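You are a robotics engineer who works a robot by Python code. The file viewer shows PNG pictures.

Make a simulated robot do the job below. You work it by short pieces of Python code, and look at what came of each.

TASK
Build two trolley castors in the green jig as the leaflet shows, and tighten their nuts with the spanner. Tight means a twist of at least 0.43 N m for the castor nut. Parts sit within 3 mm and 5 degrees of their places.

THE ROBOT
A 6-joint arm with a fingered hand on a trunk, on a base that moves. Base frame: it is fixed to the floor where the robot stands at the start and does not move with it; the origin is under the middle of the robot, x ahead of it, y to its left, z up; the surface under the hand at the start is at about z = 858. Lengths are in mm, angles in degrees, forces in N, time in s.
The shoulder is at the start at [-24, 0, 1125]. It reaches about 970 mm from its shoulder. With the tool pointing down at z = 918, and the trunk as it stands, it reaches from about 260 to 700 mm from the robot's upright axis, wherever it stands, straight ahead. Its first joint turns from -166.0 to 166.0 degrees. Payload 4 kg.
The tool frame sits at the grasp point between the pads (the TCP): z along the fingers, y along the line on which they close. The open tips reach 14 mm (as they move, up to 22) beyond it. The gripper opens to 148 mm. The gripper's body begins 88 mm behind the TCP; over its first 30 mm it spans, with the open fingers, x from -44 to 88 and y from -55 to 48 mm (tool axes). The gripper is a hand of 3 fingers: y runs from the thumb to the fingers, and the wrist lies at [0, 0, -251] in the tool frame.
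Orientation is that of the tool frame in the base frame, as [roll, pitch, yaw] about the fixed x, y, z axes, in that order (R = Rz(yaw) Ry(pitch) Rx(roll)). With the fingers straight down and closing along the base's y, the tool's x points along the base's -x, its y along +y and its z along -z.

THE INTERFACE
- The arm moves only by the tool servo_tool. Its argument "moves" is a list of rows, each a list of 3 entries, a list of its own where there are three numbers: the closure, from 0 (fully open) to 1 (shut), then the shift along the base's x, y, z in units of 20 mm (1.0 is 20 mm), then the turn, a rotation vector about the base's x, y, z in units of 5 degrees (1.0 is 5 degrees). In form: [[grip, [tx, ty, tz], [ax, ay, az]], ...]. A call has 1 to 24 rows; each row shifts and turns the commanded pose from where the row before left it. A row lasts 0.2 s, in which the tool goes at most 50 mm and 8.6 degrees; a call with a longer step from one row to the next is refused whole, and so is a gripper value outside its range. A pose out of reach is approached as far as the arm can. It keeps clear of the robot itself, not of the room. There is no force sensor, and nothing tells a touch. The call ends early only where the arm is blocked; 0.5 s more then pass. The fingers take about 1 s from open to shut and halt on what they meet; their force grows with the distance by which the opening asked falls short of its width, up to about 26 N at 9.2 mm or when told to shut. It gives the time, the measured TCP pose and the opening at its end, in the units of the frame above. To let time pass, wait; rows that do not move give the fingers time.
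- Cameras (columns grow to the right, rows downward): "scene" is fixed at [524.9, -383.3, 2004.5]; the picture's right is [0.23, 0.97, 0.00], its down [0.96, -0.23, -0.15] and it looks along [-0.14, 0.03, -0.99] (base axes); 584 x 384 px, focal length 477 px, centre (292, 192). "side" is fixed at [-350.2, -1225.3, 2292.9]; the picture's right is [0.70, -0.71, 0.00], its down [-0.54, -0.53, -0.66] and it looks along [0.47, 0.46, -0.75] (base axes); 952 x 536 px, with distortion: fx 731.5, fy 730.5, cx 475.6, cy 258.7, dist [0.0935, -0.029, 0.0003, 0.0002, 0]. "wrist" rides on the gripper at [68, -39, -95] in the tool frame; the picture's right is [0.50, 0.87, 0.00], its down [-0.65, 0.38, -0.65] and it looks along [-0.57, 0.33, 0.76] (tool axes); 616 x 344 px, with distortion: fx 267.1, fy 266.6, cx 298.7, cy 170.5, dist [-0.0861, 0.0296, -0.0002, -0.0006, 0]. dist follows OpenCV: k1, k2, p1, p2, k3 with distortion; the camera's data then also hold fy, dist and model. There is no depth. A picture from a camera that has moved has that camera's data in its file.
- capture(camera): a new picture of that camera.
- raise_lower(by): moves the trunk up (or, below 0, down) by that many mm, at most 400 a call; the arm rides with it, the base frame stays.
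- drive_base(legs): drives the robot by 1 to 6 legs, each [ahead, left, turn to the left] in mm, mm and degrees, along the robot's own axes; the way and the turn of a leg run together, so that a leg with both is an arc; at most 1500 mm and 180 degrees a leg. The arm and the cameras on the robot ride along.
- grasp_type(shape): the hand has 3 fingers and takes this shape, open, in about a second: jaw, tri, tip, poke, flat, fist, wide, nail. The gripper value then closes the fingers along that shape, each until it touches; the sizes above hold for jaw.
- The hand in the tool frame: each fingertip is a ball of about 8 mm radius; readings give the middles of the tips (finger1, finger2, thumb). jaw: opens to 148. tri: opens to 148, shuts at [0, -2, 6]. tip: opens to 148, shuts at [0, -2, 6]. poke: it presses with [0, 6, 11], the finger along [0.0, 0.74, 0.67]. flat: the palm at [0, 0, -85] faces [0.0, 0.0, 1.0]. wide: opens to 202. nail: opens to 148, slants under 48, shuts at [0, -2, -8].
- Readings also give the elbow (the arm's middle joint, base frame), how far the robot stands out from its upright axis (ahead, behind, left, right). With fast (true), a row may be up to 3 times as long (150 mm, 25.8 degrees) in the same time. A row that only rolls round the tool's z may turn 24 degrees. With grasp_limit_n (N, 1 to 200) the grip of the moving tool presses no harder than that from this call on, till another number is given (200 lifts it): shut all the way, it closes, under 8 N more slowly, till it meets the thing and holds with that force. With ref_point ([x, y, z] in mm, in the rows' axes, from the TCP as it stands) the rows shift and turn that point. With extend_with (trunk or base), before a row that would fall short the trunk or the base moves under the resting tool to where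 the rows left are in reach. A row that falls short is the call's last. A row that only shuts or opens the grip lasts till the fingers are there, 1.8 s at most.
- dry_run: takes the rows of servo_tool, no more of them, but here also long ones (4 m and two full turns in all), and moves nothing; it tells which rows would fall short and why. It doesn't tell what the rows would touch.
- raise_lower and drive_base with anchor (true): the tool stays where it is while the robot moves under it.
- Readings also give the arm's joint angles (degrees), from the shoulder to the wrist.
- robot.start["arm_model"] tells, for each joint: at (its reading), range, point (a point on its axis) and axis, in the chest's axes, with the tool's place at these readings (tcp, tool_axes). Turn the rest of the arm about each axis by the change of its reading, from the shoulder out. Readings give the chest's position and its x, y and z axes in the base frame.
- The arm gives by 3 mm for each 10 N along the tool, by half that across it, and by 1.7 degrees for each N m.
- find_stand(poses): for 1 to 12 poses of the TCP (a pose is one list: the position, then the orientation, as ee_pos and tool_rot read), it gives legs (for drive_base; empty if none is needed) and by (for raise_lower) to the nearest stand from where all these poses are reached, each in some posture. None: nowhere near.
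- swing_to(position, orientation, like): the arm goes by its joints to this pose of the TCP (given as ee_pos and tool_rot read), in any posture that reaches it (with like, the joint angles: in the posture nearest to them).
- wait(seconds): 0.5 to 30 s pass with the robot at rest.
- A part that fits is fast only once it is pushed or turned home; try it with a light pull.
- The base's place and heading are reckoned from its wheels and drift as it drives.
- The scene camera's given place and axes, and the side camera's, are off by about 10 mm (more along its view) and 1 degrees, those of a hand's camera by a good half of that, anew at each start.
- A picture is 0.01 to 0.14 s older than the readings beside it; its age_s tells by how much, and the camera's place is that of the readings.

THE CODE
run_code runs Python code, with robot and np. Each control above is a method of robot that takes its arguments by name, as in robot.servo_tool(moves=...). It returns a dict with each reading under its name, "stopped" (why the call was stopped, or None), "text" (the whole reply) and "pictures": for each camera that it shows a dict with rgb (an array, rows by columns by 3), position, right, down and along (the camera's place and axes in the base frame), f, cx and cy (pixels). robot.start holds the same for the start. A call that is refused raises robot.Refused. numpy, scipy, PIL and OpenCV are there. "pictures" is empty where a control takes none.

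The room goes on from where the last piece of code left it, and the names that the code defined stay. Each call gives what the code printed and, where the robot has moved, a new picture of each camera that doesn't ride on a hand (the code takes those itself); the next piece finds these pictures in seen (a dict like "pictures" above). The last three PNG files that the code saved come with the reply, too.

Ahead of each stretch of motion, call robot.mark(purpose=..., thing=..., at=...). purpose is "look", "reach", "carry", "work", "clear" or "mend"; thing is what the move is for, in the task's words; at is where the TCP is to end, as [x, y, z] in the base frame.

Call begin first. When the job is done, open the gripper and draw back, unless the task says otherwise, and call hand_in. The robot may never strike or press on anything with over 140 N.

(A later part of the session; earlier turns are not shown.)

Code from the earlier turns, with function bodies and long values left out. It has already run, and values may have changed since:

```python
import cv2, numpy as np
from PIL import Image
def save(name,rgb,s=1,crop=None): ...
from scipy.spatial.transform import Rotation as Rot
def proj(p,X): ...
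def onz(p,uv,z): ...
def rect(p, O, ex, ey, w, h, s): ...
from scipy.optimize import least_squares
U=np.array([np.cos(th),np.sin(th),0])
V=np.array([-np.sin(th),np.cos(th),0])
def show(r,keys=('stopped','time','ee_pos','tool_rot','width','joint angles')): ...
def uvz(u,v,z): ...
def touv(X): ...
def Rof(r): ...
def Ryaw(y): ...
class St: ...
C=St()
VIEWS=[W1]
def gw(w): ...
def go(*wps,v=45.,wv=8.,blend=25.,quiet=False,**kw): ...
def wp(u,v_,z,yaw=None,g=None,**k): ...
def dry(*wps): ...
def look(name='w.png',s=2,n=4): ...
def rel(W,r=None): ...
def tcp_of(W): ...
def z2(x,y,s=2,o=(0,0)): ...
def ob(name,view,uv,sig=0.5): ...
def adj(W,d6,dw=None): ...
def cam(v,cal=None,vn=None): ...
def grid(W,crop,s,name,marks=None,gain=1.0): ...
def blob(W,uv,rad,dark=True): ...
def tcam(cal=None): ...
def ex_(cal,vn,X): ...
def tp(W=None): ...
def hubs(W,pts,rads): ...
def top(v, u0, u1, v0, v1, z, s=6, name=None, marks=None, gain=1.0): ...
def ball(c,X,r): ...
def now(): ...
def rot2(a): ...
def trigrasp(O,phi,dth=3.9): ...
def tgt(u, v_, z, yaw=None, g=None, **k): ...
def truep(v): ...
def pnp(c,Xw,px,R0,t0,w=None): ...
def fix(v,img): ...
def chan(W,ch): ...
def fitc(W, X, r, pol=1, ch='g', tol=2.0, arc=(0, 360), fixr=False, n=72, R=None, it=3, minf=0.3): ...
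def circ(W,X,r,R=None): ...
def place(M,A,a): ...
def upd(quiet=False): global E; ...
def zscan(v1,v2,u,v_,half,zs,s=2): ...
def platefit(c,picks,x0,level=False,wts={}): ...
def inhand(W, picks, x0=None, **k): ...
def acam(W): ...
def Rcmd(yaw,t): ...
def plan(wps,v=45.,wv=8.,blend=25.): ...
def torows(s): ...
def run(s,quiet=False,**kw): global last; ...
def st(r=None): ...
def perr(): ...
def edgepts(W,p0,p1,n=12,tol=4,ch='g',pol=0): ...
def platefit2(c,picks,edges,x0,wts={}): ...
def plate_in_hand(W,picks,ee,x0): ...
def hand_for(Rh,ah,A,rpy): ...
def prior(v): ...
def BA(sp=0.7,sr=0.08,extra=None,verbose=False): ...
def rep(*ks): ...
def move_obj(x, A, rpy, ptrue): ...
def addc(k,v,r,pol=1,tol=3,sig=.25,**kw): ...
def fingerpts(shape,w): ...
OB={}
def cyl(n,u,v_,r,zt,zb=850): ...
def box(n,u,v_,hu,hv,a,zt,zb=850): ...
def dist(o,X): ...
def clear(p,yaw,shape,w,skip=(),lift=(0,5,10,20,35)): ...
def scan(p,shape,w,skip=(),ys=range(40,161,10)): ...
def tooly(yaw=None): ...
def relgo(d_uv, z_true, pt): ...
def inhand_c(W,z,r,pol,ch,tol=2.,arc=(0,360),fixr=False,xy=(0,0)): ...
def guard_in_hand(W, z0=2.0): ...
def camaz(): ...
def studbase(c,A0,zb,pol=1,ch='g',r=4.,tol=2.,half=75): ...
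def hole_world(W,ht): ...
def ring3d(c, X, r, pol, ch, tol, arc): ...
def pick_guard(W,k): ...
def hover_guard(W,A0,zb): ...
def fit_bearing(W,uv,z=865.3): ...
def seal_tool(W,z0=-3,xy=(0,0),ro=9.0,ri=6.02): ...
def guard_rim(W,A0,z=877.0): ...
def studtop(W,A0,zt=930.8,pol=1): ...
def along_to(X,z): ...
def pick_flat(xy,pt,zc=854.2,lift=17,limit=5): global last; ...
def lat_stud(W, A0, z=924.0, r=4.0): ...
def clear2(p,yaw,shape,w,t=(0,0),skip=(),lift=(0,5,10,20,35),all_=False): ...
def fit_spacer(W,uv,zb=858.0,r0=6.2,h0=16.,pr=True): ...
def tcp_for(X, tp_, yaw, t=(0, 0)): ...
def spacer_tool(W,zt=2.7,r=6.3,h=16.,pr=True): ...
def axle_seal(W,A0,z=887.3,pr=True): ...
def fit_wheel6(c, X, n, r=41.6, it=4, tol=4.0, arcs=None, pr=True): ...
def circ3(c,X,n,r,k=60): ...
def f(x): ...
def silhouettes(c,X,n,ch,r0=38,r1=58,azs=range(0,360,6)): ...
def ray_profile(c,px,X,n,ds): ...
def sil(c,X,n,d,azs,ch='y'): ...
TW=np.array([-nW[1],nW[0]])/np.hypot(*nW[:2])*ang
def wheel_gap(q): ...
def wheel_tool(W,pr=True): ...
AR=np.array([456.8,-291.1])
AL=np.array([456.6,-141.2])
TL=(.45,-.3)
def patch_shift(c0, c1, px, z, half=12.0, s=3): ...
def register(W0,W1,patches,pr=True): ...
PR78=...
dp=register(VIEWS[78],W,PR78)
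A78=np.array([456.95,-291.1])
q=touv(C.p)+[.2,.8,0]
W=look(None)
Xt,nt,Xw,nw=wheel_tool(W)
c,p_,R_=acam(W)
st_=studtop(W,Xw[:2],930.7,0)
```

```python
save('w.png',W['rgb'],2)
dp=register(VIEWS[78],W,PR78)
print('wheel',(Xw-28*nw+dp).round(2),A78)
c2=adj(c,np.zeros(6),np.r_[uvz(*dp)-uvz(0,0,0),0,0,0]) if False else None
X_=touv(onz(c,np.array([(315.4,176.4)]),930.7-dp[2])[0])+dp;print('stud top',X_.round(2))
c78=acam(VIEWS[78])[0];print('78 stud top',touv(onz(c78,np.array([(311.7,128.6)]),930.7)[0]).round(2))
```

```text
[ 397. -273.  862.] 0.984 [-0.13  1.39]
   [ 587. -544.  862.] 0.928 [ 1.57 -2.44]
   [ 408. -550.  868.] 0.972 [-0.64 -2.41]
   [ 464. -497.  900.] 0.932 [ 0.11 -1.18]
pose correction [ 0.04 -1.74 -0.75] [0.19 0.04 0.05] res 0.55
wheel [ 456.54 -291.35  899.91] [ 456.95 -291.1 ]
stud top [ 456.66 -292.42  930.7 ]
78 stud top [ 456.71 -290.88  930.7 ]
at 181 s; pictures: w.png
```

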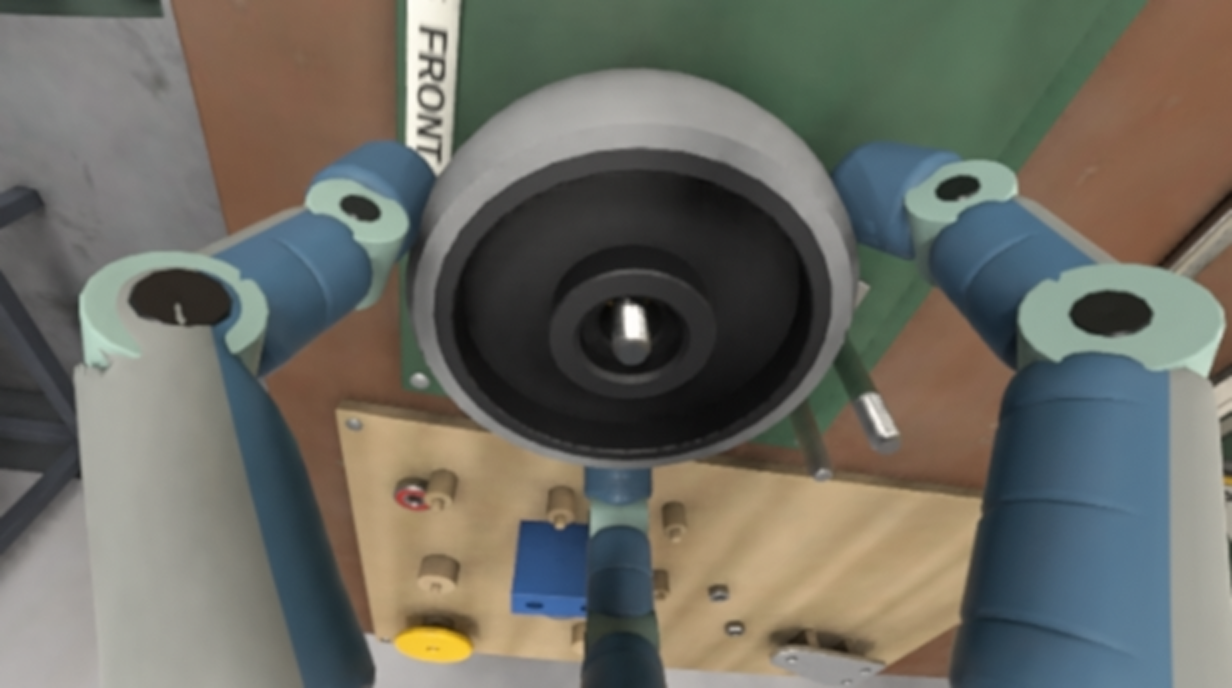

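```python
q=touv(C.p)+[.2,-.4,0]
go(wp(q[0],q[1],897.5,v=3));W=look(None);upd()
Xt,nt,Xw,nw=wheel_tool(W)
c,p_,R_=acam(W)
grid(W,(260,130,370,240),7,'a.png',[circ(c,uvz(*Xw[:2],930.7),3.1)[::3],circ(c,uvz(*Xw),11)[::2],circ(c,uvz(*Xw[:2],903.3),6.3)[::2]],1.7);
```

```text
t183.4 uvz [ 457.9 -292.2  899.9] err [2.  0.5 2.4] yaw 60.0 rerr [-0.16 -0.11  0.1 ] w 93.4 J6 -1.0 tips [[48.7, 26.0, 6.2], [-45.9, 26.1, 6.2], [-0.2, -54.9, 5.9]]
view 92
true [ 457.47 -292.1   898.95] E [1.57 0.6  1.45] cam-ee [-0.9  0.2 -1.9] rot [ 0.02 -0.12  0.04]
wheel top in tool [ 1.51 -0.69 -9.01] normal [ 0.01   0.001 -1.   ] world [ 457.22 -290.52  907.96] [-0.003  0.001  1.   ]
at 183 s; pictures: scene, side, a.png
```

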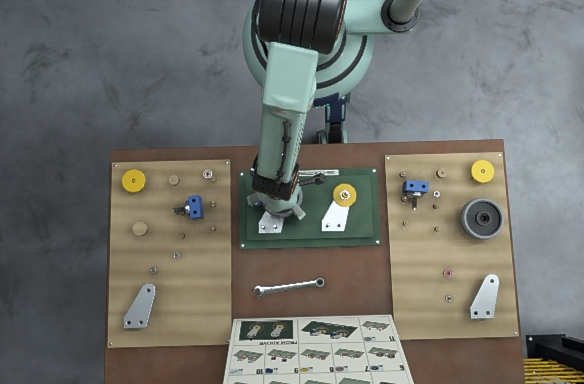

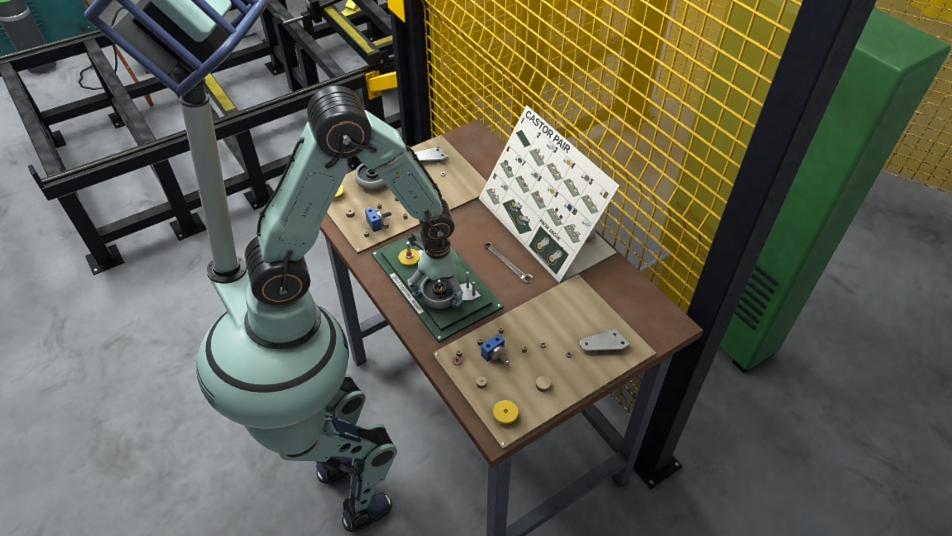

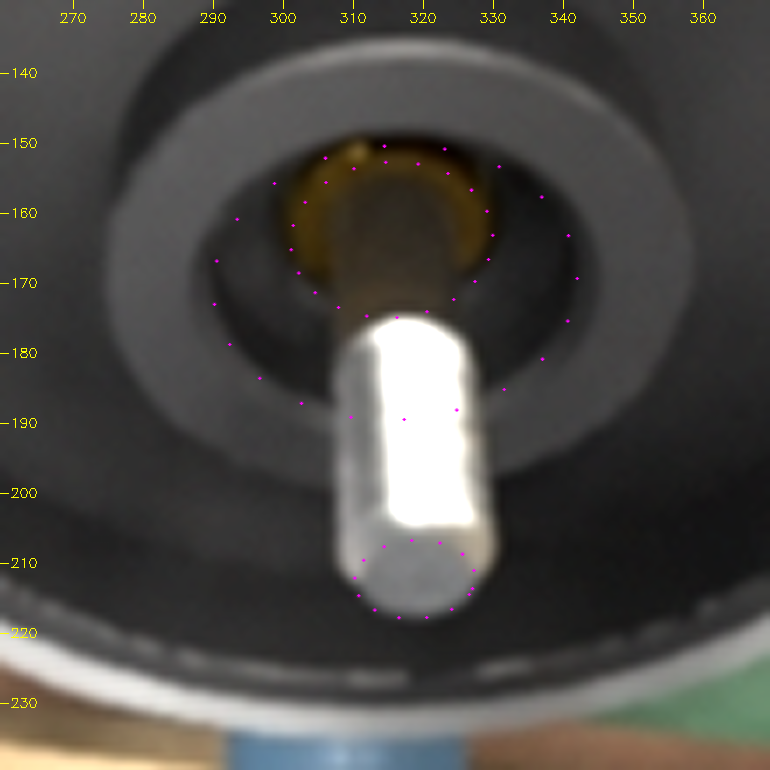

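```python
robot.mark(purpose='work',thing='wheel',at=list(uvz(*AR,898)))
q=touv(C.p)
go(wp(q[0],q[1],893.5,v=2));W2=look(None);upd()
Xt,nt,Xw,nw=wheel_tool(W2)
Image.fromarray(np.hstack([grid(W_,(270,130,365,230),7,None,None,1.9) for W_ in(W,W2)])).save('a.png')
# depth of the seat from the empty wheel
ca=acam(VIEWS[83])[0];Xa,na=fit_wheel6(ca,uvz(520,-624.5,900),[0,0,1.],pr=False)
grid(VIEWS[83],(270,135,365,210),9,'b.png',[circ(ca,Xa,12)[::2],circ(ca,Xa-[0,0,7],11)[::2],circ(ca,Xa-[0,0,7],7.5)[::2]],3.);
```

```text
t184.0 uvz [ 455.4 -292.1  899.7] err [-0.5  0.6  6.2] yaw 60.0 rerr [-0.07 -0.14  0.1 ] w 93.1 J6 -1.0 tips [[48.7, 26.0, 6.2], [-45.9, 26.1, 6.2], [-0.2, -54.9, 5.9]]
view 93
true [ 456.81 -291.73  898.3 ] E [0.91 0.97 4.8 ] cam-ee [ 2.8  0.7 -2.8] rot [ 0.03 -0.17  0.09]
wheel top in tool [ 1.32 -0.86 -9.8 ] normal [ 0.009  0.002 -1.   ] world [ 456.32 -290.29  908.11] [-0.003 -0.     1.   ]
at 184 s; pictures: scene, side, a.png, b.png
```

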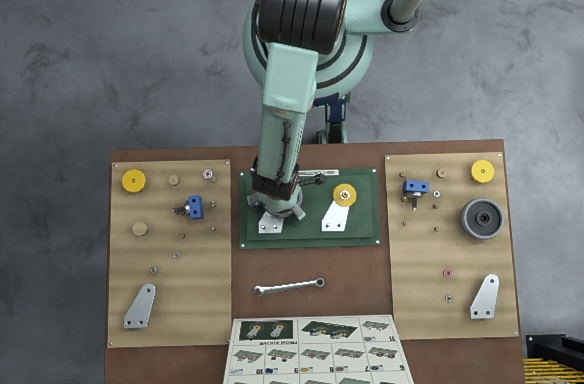

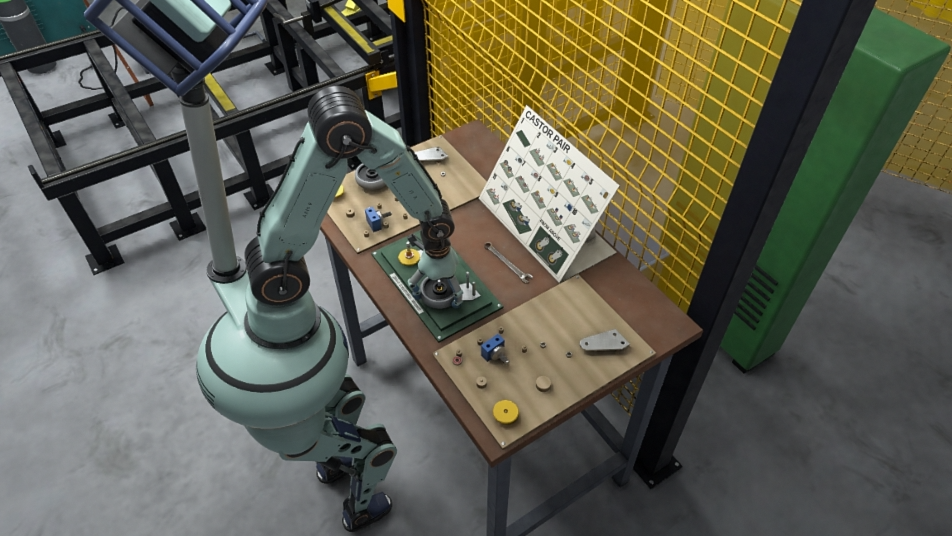

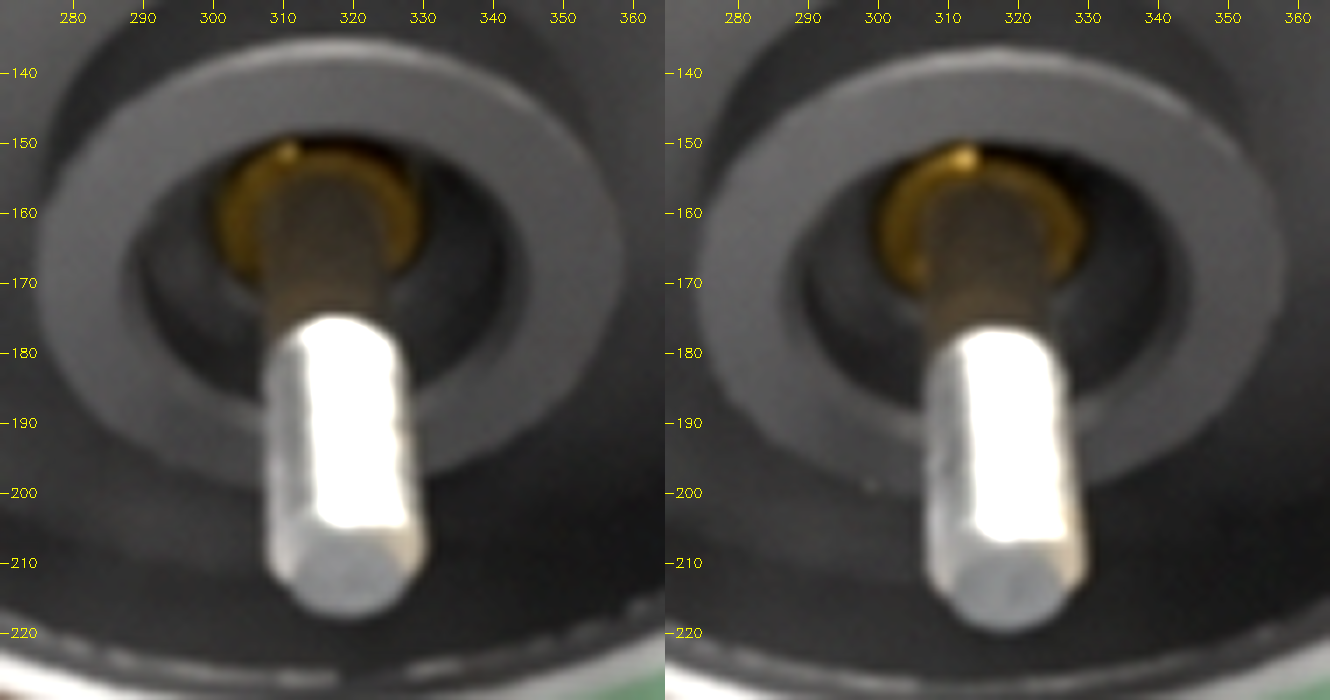

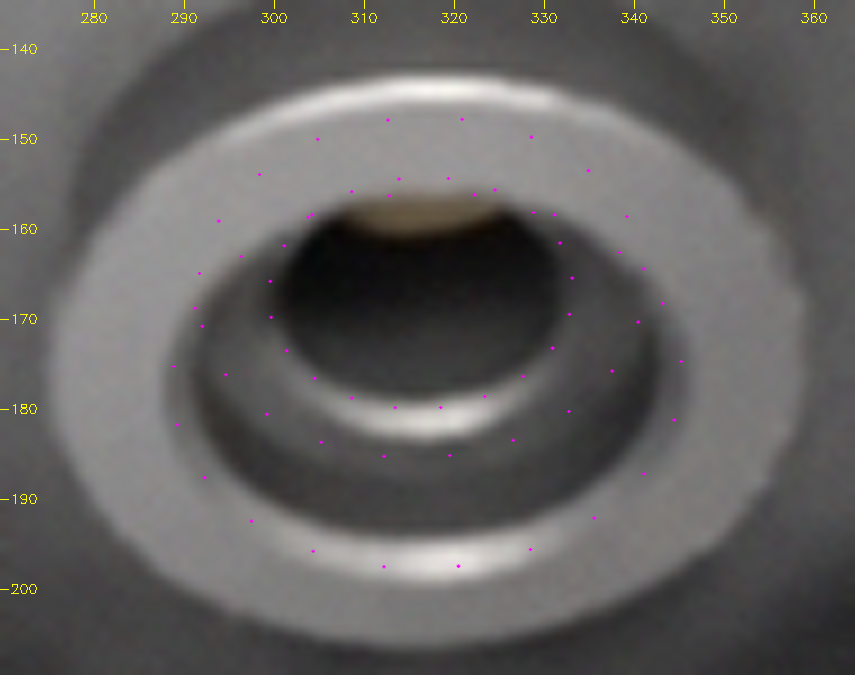

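```python
q=touv(C.p)
robot.mark(purpose='clear',thing='wheel',at=list(uvz(*AR,960)))
go(wp(q[0],q[1],898.5,60,gw(100),v=5,b=.1),wp(q[0],q[1],899.5,60,gw(116),v=.5,b=.1),quiet=True)
OB['wR']=('c',*AR,50,880,908.5)
robot.mark(purpose='reach',thing='wheel',at=list(uvz(521.3,178.1,890.5)))
go(wp(q[0],q[1],958,60,gw(116),t=(0,0),v=22,b=12),wp(480,-60,975,55,gw(116),b=40),wp(520.3,177.3,955,50,gw(118),b=15),wp(520.3,177.3,920,50,gw(118),v=15))
W=look('w.png');upd()
c,p_,R_=acam(W);X,n=fit_wheel6(c,uvz(521.3,178.1,899.6),[0,0,1.],tol=4);print('in tool',(R_.T@(X-p_)).round(2))
```

```text
t189.3 uvz [521.7 177.6 919.1] err [ 1.4  0.3 -0.9] yaw 50.0 rerr [0.05 0.09 0.2 ] w 117.7 J6 76.9 tips [[58.0, 34.3, 6.1], [-56.6, 32.8, 6.1], [-0.6, -67.2, 6.3]]
view 94
true [522.04 178.13 918.2 ] E [ 1.74  0.83 -1.8 ] cam-ee [ 0.7  1.1 -1.8] rot [0.07 0.1  0.25]
centre [522.12 179.4  899.45] normal [0. 0. 1.] tilt 0.0 res 0.04 120
in tool [ 1.15 -0.49 18.75]
at 189 s; pictures: scene, side, w.png
```

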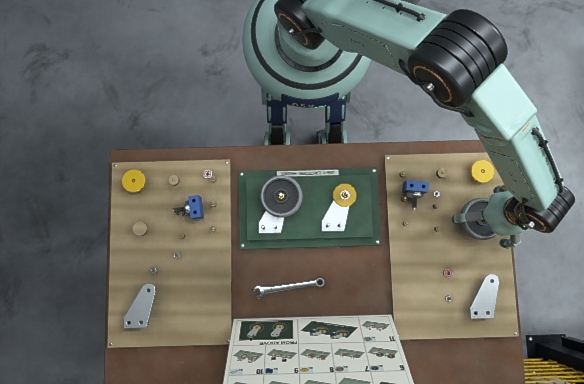

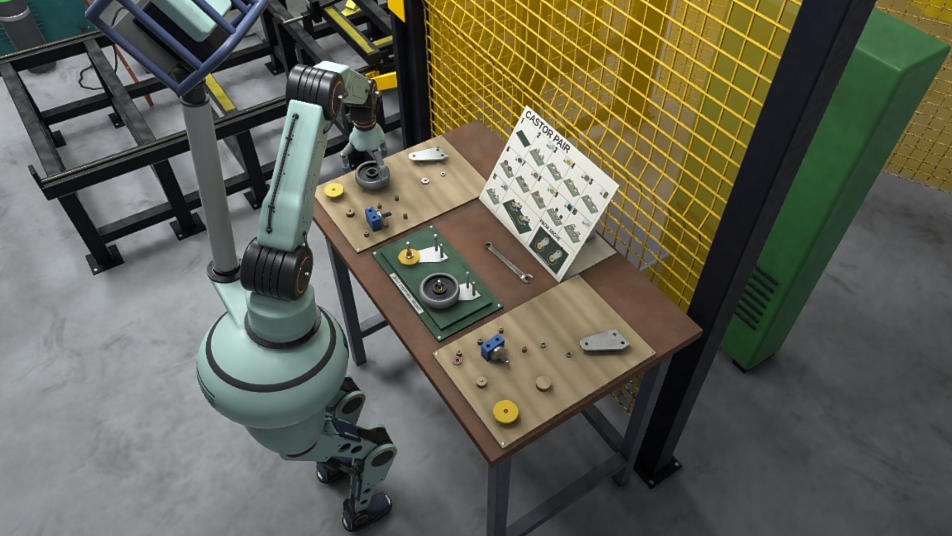

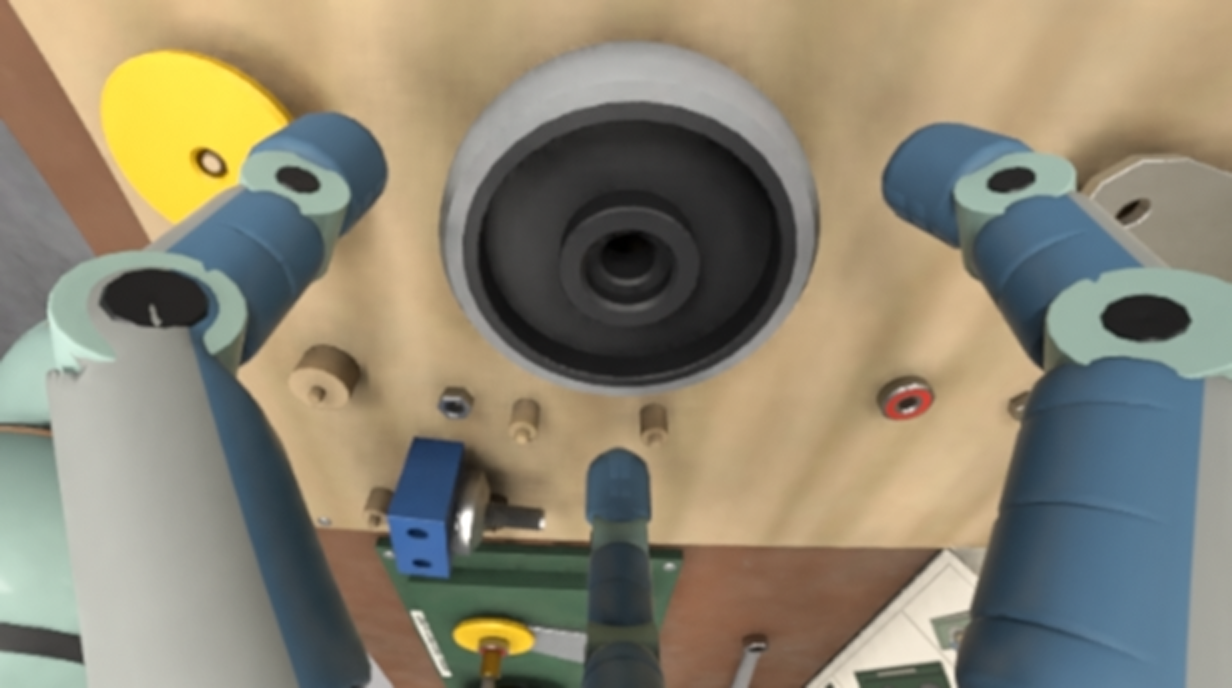

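```python
q=touv(C.p)+[.2,.1,0]
go(wp(q[0],q[1],891.3,v=8),quiet=True);upd()
go(dict(g=gw(87)));Wb=look(None);wheel_tool(Wb)
robot.mark(purpose='carry',thing='wheel',at=list(uvz(*AL,900)))
go(wp(q[0],q[1],898,v=3.5,b=.1),wp(q[0],q[1],912,v=8));Wc=look('w.png');Xt,nt,Xw,nw=wheel_tool(Wc)
```

```text
true [522.13 178.1  890.92] E [ 1.63  0.7  -0.38] cam-ee [-0.3  0.2 -1. ] rot [0.12 0.14 0.18]
t192.1 uvz [521.5 177.6 891.9] err [1.  0.2 0.6] yaw 50.0 rerr [0.05 0.09 0.2 ] w 92.6 J6 77.1 tips [[45.1, 25.8, 5.2], [-46.2, 25.0, 6.0], [0.1, -57.8, 6.4]]
view 95
wheel top in tool [ 0.64 -3.76 -9.11] normal [ 0.002 -0.01  -1.   ] world [518.62 180.82 900.34] [-0.006  0.004  1.   ]
t193.4 uvz [521.2 177.8 911.2] err [ 0.7  0.4 -0.8] yaw 50.0 rerr [0.14 0.04 0.2 ] w 92.9 J6 77.0 tips [[45.1, 25.8, 5.2], [-46.2, 25.0, 6.0], [0.1, -57.8, 6.4]]
view 96
wheel top in tool [ 0.61 -3.83 -9.1 ] normal [ 0.001 -0.008 -1.   ] world [518.72 181.49 920.51] [-0.004  0.001  1.   ]
at 193 s; pictures: scene, side, w.png
```

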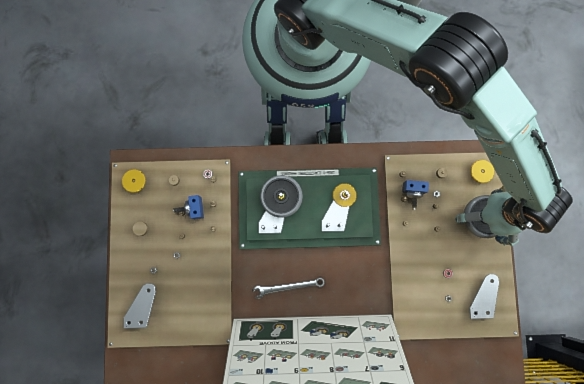

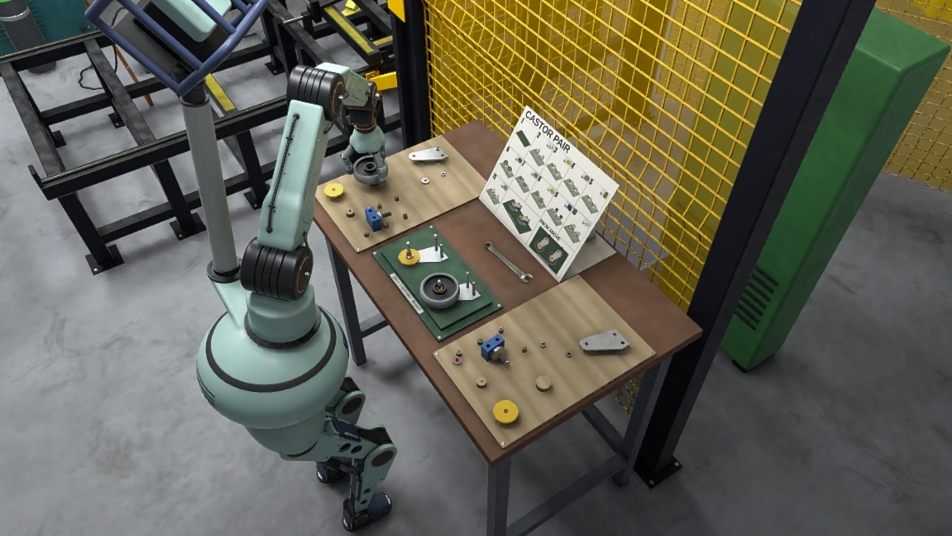

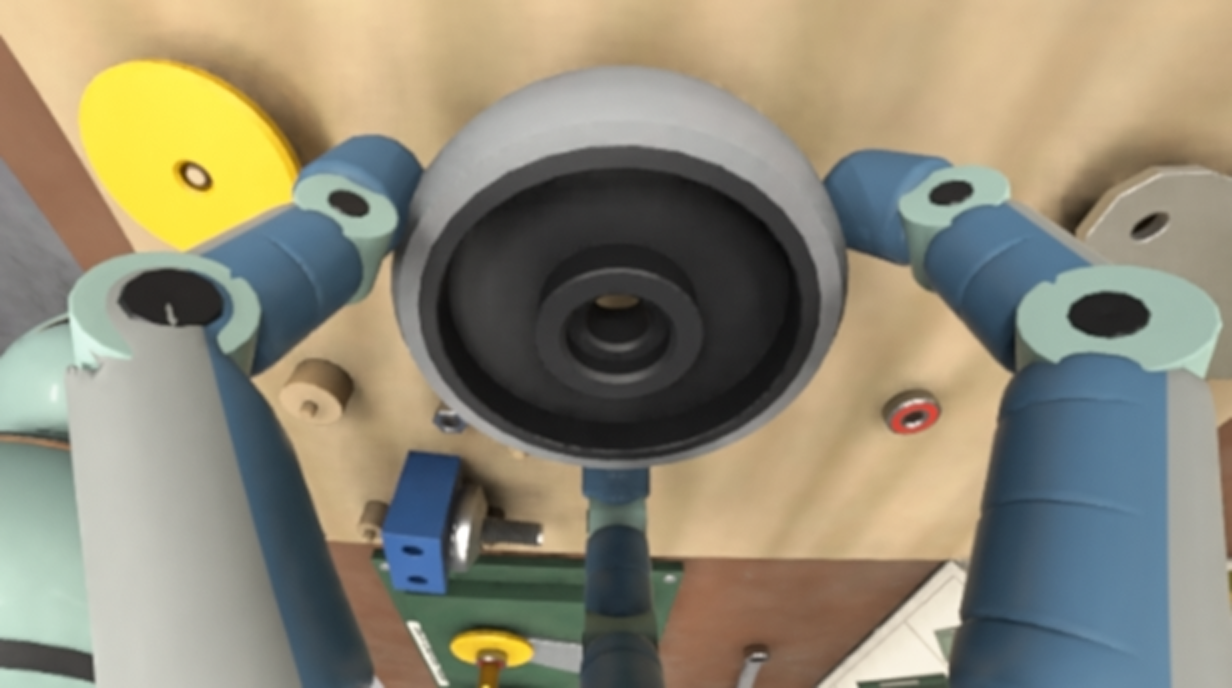

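```python
OB.pop('whL');OB['wpL']=('c',522,179,12,850,878)
TL=(0.,.35)
g_=tcp_for((*AL,972),Xt,68,TL);print(g_)
go(wp(515,165,960,52,b=25),wp(470,-60,982,64,t=TL,b=30),wp(g_[0]-1.3,g_[1]-.5,978,68,t=TL,b=10),wp(g_[0]-1.3,g_[1]-.5,963,68,t=TL,v=10),v=38,wv=7)
W=look('w.png');upd();Xt,nt,Xw,nw=wheel_tool(W)
PL70=[((226,70),862,10),((216,100),862,10),((210,125),862,10),((498,30),862,9),((235,300),900,14),((274,283),870,12),((430,230),858,12)]
dp=register(VIEWS[70],W,PL70);A70=np.array([456.15,-141.1])
d=(A70-(Xw-28*nw+dp)[:2]);print('d',d.round(2))
```

```text
[ 460.20424094 -142.48304703  962.87821141]
t196.0 uvz [ 459.2 -143.1  962.5] err [ 0.3 -0.1 -0.5] yaw 68.0 rerr [-0.08 -0.23 -0.2 ] w 92.8 J6 24.8 tips [[45.1, 25.8, 5.2], [-46.2, 25.0, 6.0], [0.1, -57.8, 6.4]]
view 97
true [ 459.41 -142.76  962.22] E [ 0.51  0.22 -0.78] cam-ee [ 0.5  0.7 -0.6] rot [-0.02 -0.14 -0.21]
wheel top in tool [ 0.62 -3.76 -9.15] normal [ 0.001 -0.009 -1.   ] world [ 455.86 -141.46  971.38] [-0.005  0.003  1.   ]
   [566. -64. 862.] 0.977 [0.38 0.48]
   [ 524. -445.  870.] 0.97 [ 0.91 -3.36]
pose correction [ 0.41 -0.44 -1.35] [ 0.08  0.   -0.06] res 0.2
d [-0.26  0.9 ]
at 196 s; pictures: scene, side, w.png
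```

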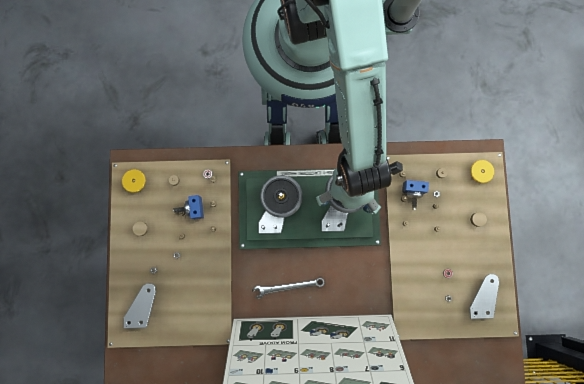

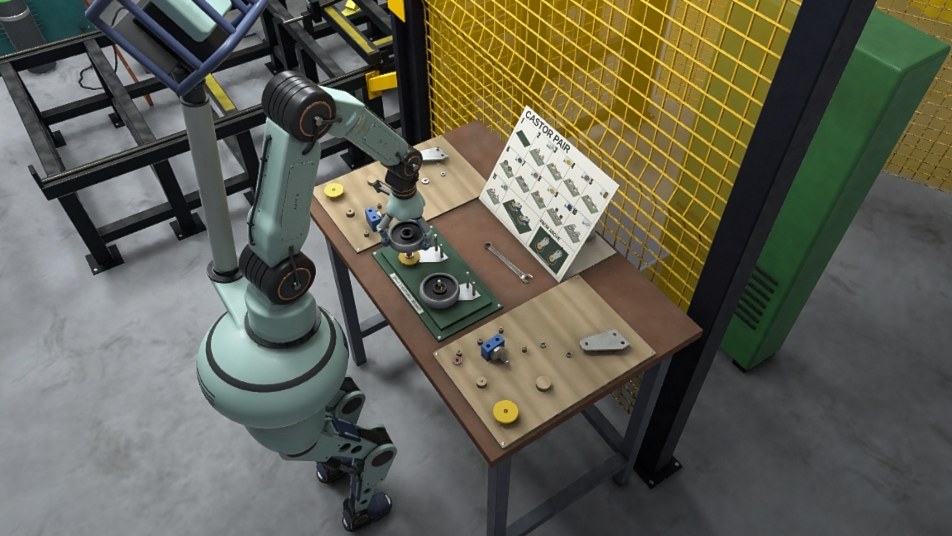

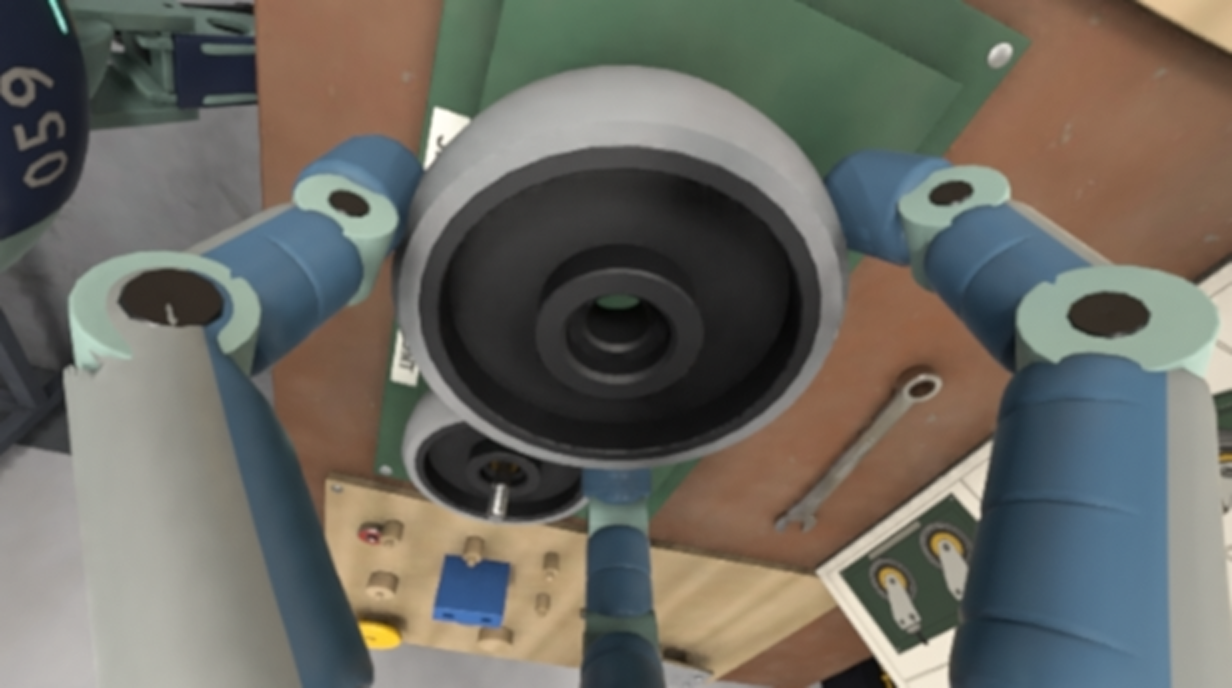

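```python
q=touv(C.p)+[0,.4,0]
go(wp(q[0],q[1],955,v=5,b=1),wp(q[0],q[1],919,v=9));W=look(None);upd()
Xt,nt,Xw,nw=wheel_tool(W)
c,p_,R_=acam(W)
grid(W,(260,130,370,220),8,'a.png',[circ(c,uvz(*Xw[:2],930.7),3.1)[::3],circ(c,uvz(*Xw),11)[::2]],1.5);
```

```text
t197.6 uvz [ 460.7 -142.7  916.6] err [ 1.8 -0.1 -2.4] yaw 68.0 rerr [-0.08 -0.23 -0.3 ] w 92.8 J6 25.7 tips [[45.1, 25.8, 5.2], [-45.0, 26.3, 6.8], [0.1, -57.8, 6.4]]
view 98
true [ 460.72 -142.46  917.54] E [ 1.81  0.12 -1.46] cam-ee [0.  0.4 1.9] rot [-0.04 -0.21 -0.23]
wheel top in tool [ 0.73 -3.53 -9.2 ] normal [ 0.004 -0.01  -1.   ] world [ 457.4  -141.1   926.74] [-0.007  0.007  1.   ]
at 198 s; pictures: scene, side, a.png
```

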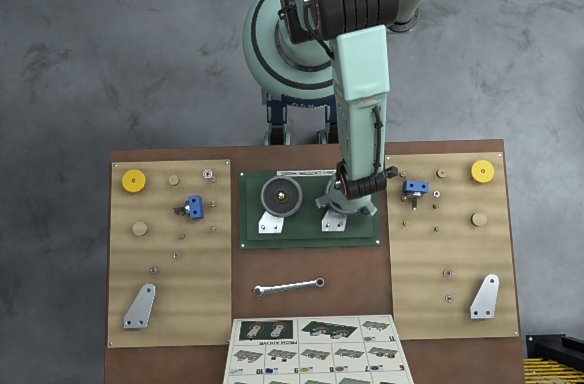

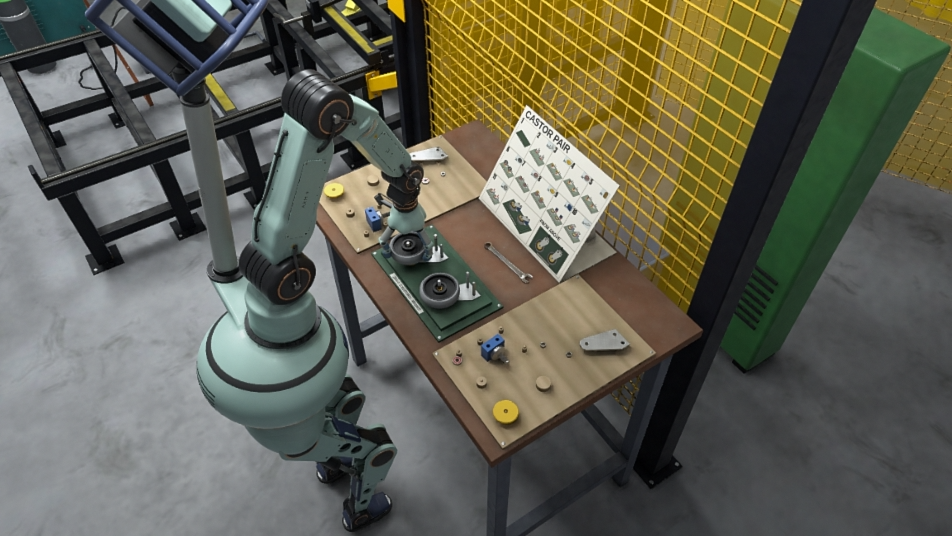

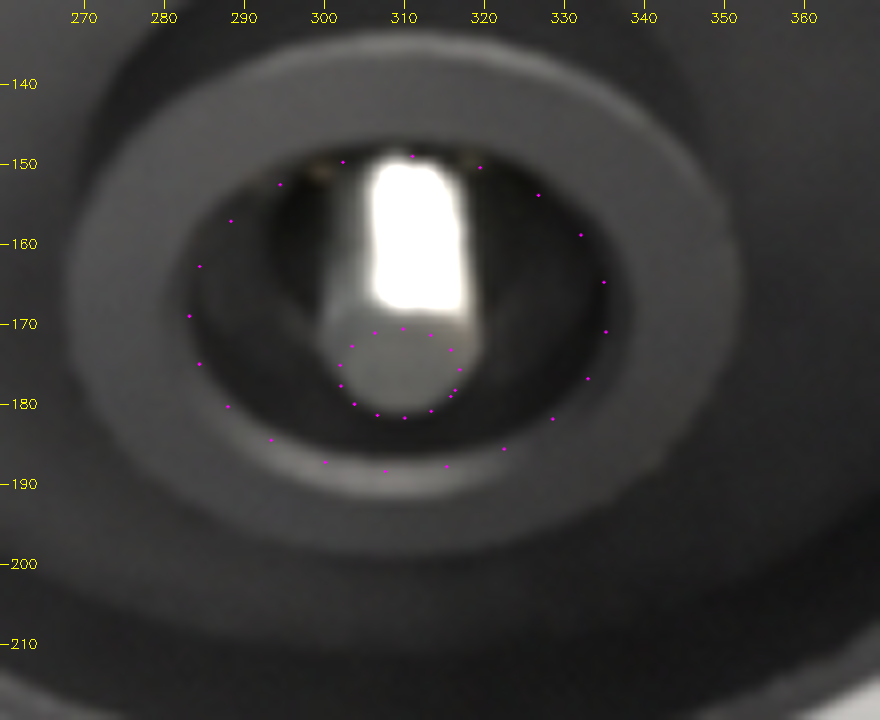

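```python
q=touv(C.p)+[-.3,0,0]
go(wp(q[0],q[1],894.5,v=3));W=look(None);upd()
Xt,nt,Xw,nw=wheel_tool(W)
c,p_,R_=acam(W)
grid(W,(260,130,370,240),7,'a.png',[circ(c,uvz(*Xw[:2],930.7),3.1)[::3],circ(c,uvz(*Xw),11)[::2],circ(c,uvz(*Xw[:2],Xw[2]-6),6.3)[::2]],1.7);
scan((646,97,857),'nail',31,skip=('bL2',),ys=range(0,181,10))
```

```text
t199.7 uvz [ 460.6 -141.   898.8] err [2.  1.6 4.3] yaw 68.0 rerr [ 0.02 -0.25 -0.3 ] w 92.3 J6 25.9 tips [[45.1, 25.8, 5.2], [-45.4, 24.7, 6.3], [0.1, -57.8, 6.4]]
view 99
true [ 461.04 -141.52  897.84] E [2.44 1.06 3.34] cam-ee [ 1.  -1.1 -1.9] rot [ 0.05 -0.25 -0.37]
wheel top in tool [  0.74  -3.62 -10.43] normal [ 0.003 -0.005 -1.   ] world [ 457.64 -140.13  908.28] [-0.003  0.003  1.   ]
(646, 97, 857) [(0, 3.8, 'nL1'), (10, 0.7, 'nL1'), (20, 0.9, 'nL1'), (30, 4.5, 'nL1'), (40, 10.4, 'nL1'), (50, 15.8, 'cpL'), (60, 10.4, 'cpL'), (70, 6.5, 'cpL'), (80, 4.1, 'cpL'), (90, 3.1, 'cpL'), (100, 3.3, 'cpL'), (110, 4.8, 'cpL'), (120, 3.8, 'nL1'), (130, 0.7, 'nL1'), (140, 0.9, 'nL1'), (150, 4.5, 'nL1'), (160, 10.4, 'nL1'), (170, 15.8, 'cpL'), (180, 10.4, 'cpL')]
at 200 s; pictures: scene, side, a.png
```

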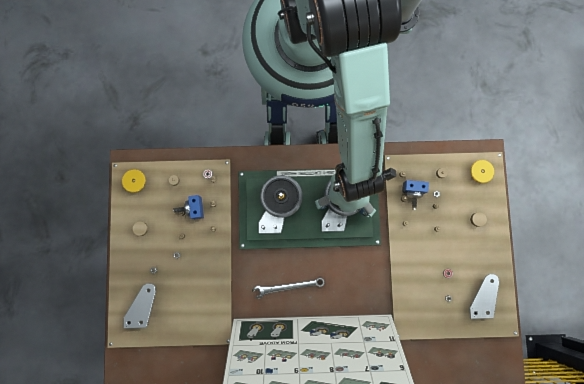

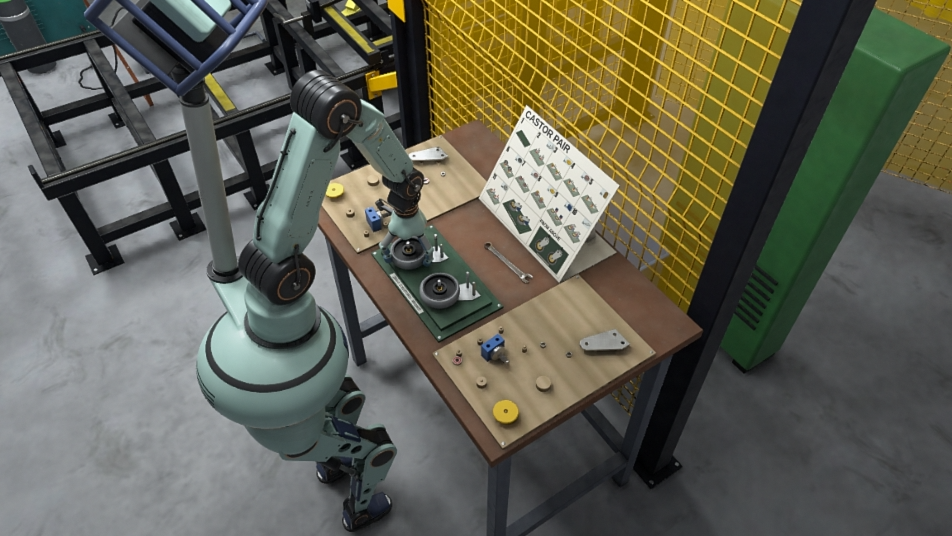

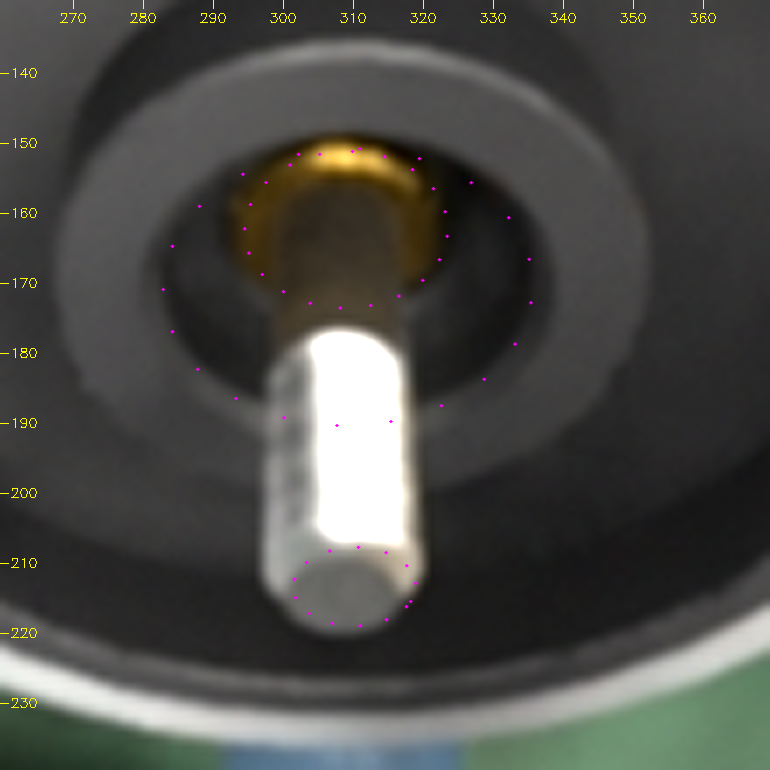

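```python
q=touv(C.p)
robot.mark(purpose='clear',thing='wheel',at=list(uvz(*AL,960)))
go(wp(q[0],q[1],898.5,68,gw(100),v=5,b=.1),wp(q[0],q[1],899.5,68,gw(116),v=.5,b=.1),quiet=True)
OB['wL']=('c',*AL,50,880,908.5)
robot.mark(purpose='reach',thing='bearing',at=list(uvz(646,97,857)))
go(wp(q[0],q[1],958,68,gw(116),t=(0,0),v=22,b=12),wp(560,0,970,57,gw(120),b=40),wp(645,96,935,50,gw(125),b=15))
last=robot.grasp_type(shape='nail');C.g=0.
go(wp(645,96,925,50,gw(40),v=2.5,b=.1),wp(645,96,880,50,gw(31),v=9))
last=robot.wait(seconds=.5);st()
W=look('w.png');upd()
c,pt,X=fit_bearing(W,(646,97),864.6);print(pt,touv(X))
```

```text
t203.7 uvz [644.7  97.8 932.9] err [-0.3  1.8 -2.1] yaw 50.0 rerr [-0.09  0.05 -0.1 ] w 124.5 J6 61.7 tips [[61.3, 35.4, 6.3], [-60.9, 35.6, 5.3], [0.2, -70.8, 5.2]]
t206.8 uvz [646.3  94.8 878.5] err [ 1.3 -1.2 -1.5] yaw 50.0 rerr [ 0.13 -0.18 -0.  ] w 31.1 J6 61.6 tips [[21.0, 11.6, -8.0], [-20.3, 12.3, -8.1], [0.3, -25.1, -8.2]]
t207.3 uvz [646.2  94.9 878.8] err [ 1.2 -1.1 -1.2] yaw 50.0 rerr [ 0.22 -0.23 -0.  ] w 30.8 J6 61.6 tips [[20.0, 12.2, -7.7], [-19.2, 11.9, -8.4], [0.4, -24.0, -8.1]]
view 100
true [646.32  95.97 878.38] E [ 1.32 -0.03 -1.62] cam-ee [ 0.2  2.2 -0.8] rot [ 0.17 -0.05 -0.11]
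seal [647.37  97.72 864.6 ] 7.65 outer [647.37  97.72 864.6 ] [8.96e+00 6.00e-02 7.20e+01] inner [647.34  97.74 864.6 ] [6.04e+00 5.00e-02 7.20e+01]
[646.32478956  95.96589956 878.38462921] [647.35811313  97.73204865 864.6       ]
at 207 s; pictures: scene, side, w.png
```

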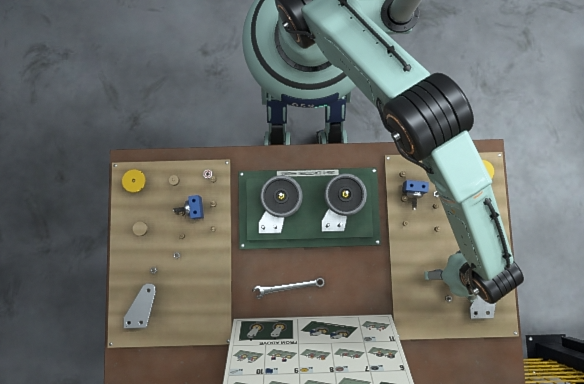

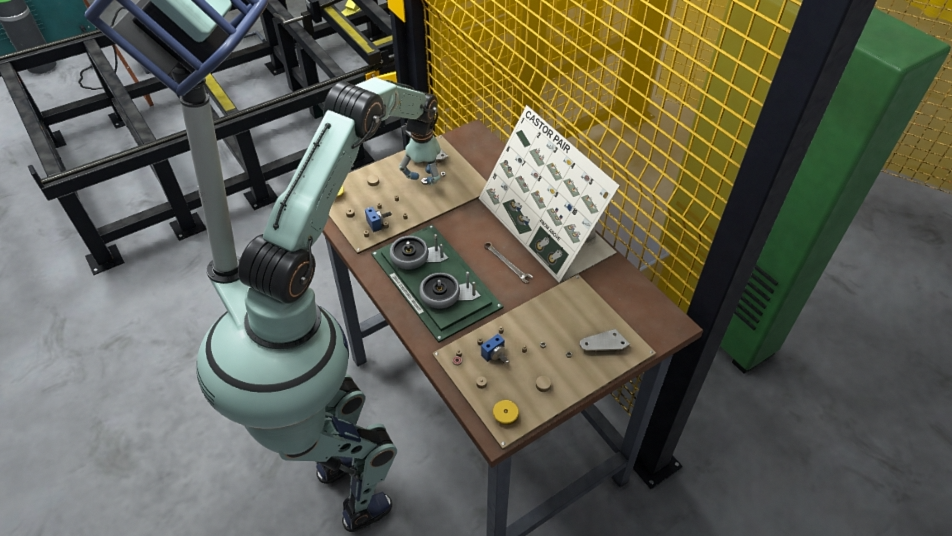

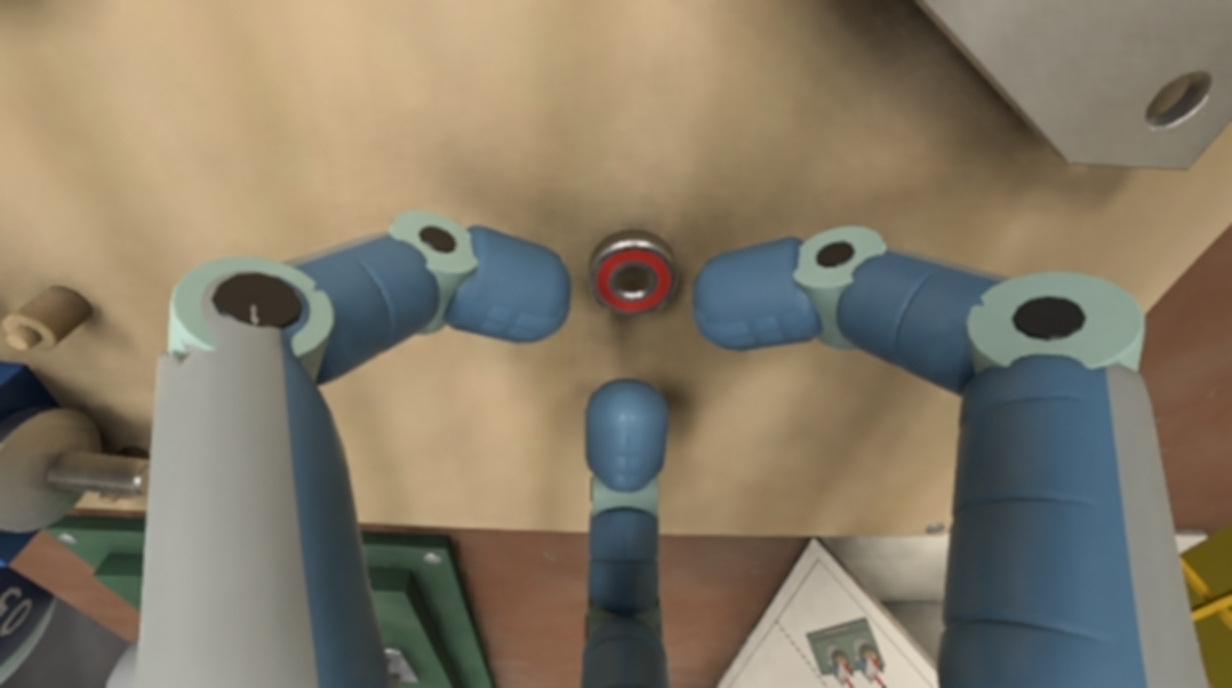

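```python
def pick_slow(q,zc=854.2,top=875,g=1.0,limit=5):
    global last
    go(wp(q[0],q[1],866,v=7,b=1),wp(q[0],q[1],zc,v=5),quiet=True);upd()
    go(dict(g=g),grasp_limit_n=limit,quiet=True)
    last=robot.wait(seconds=.5);st();Wa=look(None)
    go(wp(q[0],q[1],858,v=3,b=.1),wp(q[0],q[1],866.5,v=1.2,b=.1),wp(q[0],q[1],top,v=4));Wb=look(None)
    Image.fromarray(np.hstack([grid(W,(250,105,380,225),4,None,None,1.2) for W in(Wa,Wb)])).save('a.png');return Wa,Wb
q=touv(C.p)[:2]+(touv(X)-pt)[:2]*.7
Wa,Wb=pick_slow(q)
print(seal_tool(Wa,-8));print(seal_tool(Wb,-3))
```

```text
true [648.27  98.3  856.44] E [2.55 1.06 2.24] cam-ee [ 0.5  0.6 -1.7] rot [ 0.17 -0.27  0.04]
t210.0 uvz [648.7  98.5 856.2] err [3.  1.2 2. ] yaw 50.0 rerr [ 0.22 -0.23 -0.  ] w 20.4 J6 61.8 tips [[14.3, 7.3, -8.0], [-14.3, 7.8, -8.4], [0.7, -16.2, -10.3]]
view 101
t212.6 uvz [648.3  98.4 872.5] err [ 2.5  1.1 -2.5] yaw 50.0 rerr [ 0.22 -0.23 -0.  ] w 18.7 J6 61.7 tips [[13.1, 6.5, -8.4], [-14.3, 7.8, -8.4], [0.7, -16.2, -10.3]]
view 102
(array([-0.19869184, -0.70846754, -9.271282  ]), 0.07, 0.06)
(array([-0.25596889, -1.39647906, -4.91506483]), 0.07, 0.11)
at 213 s; pictures: scene, side, a.png
```

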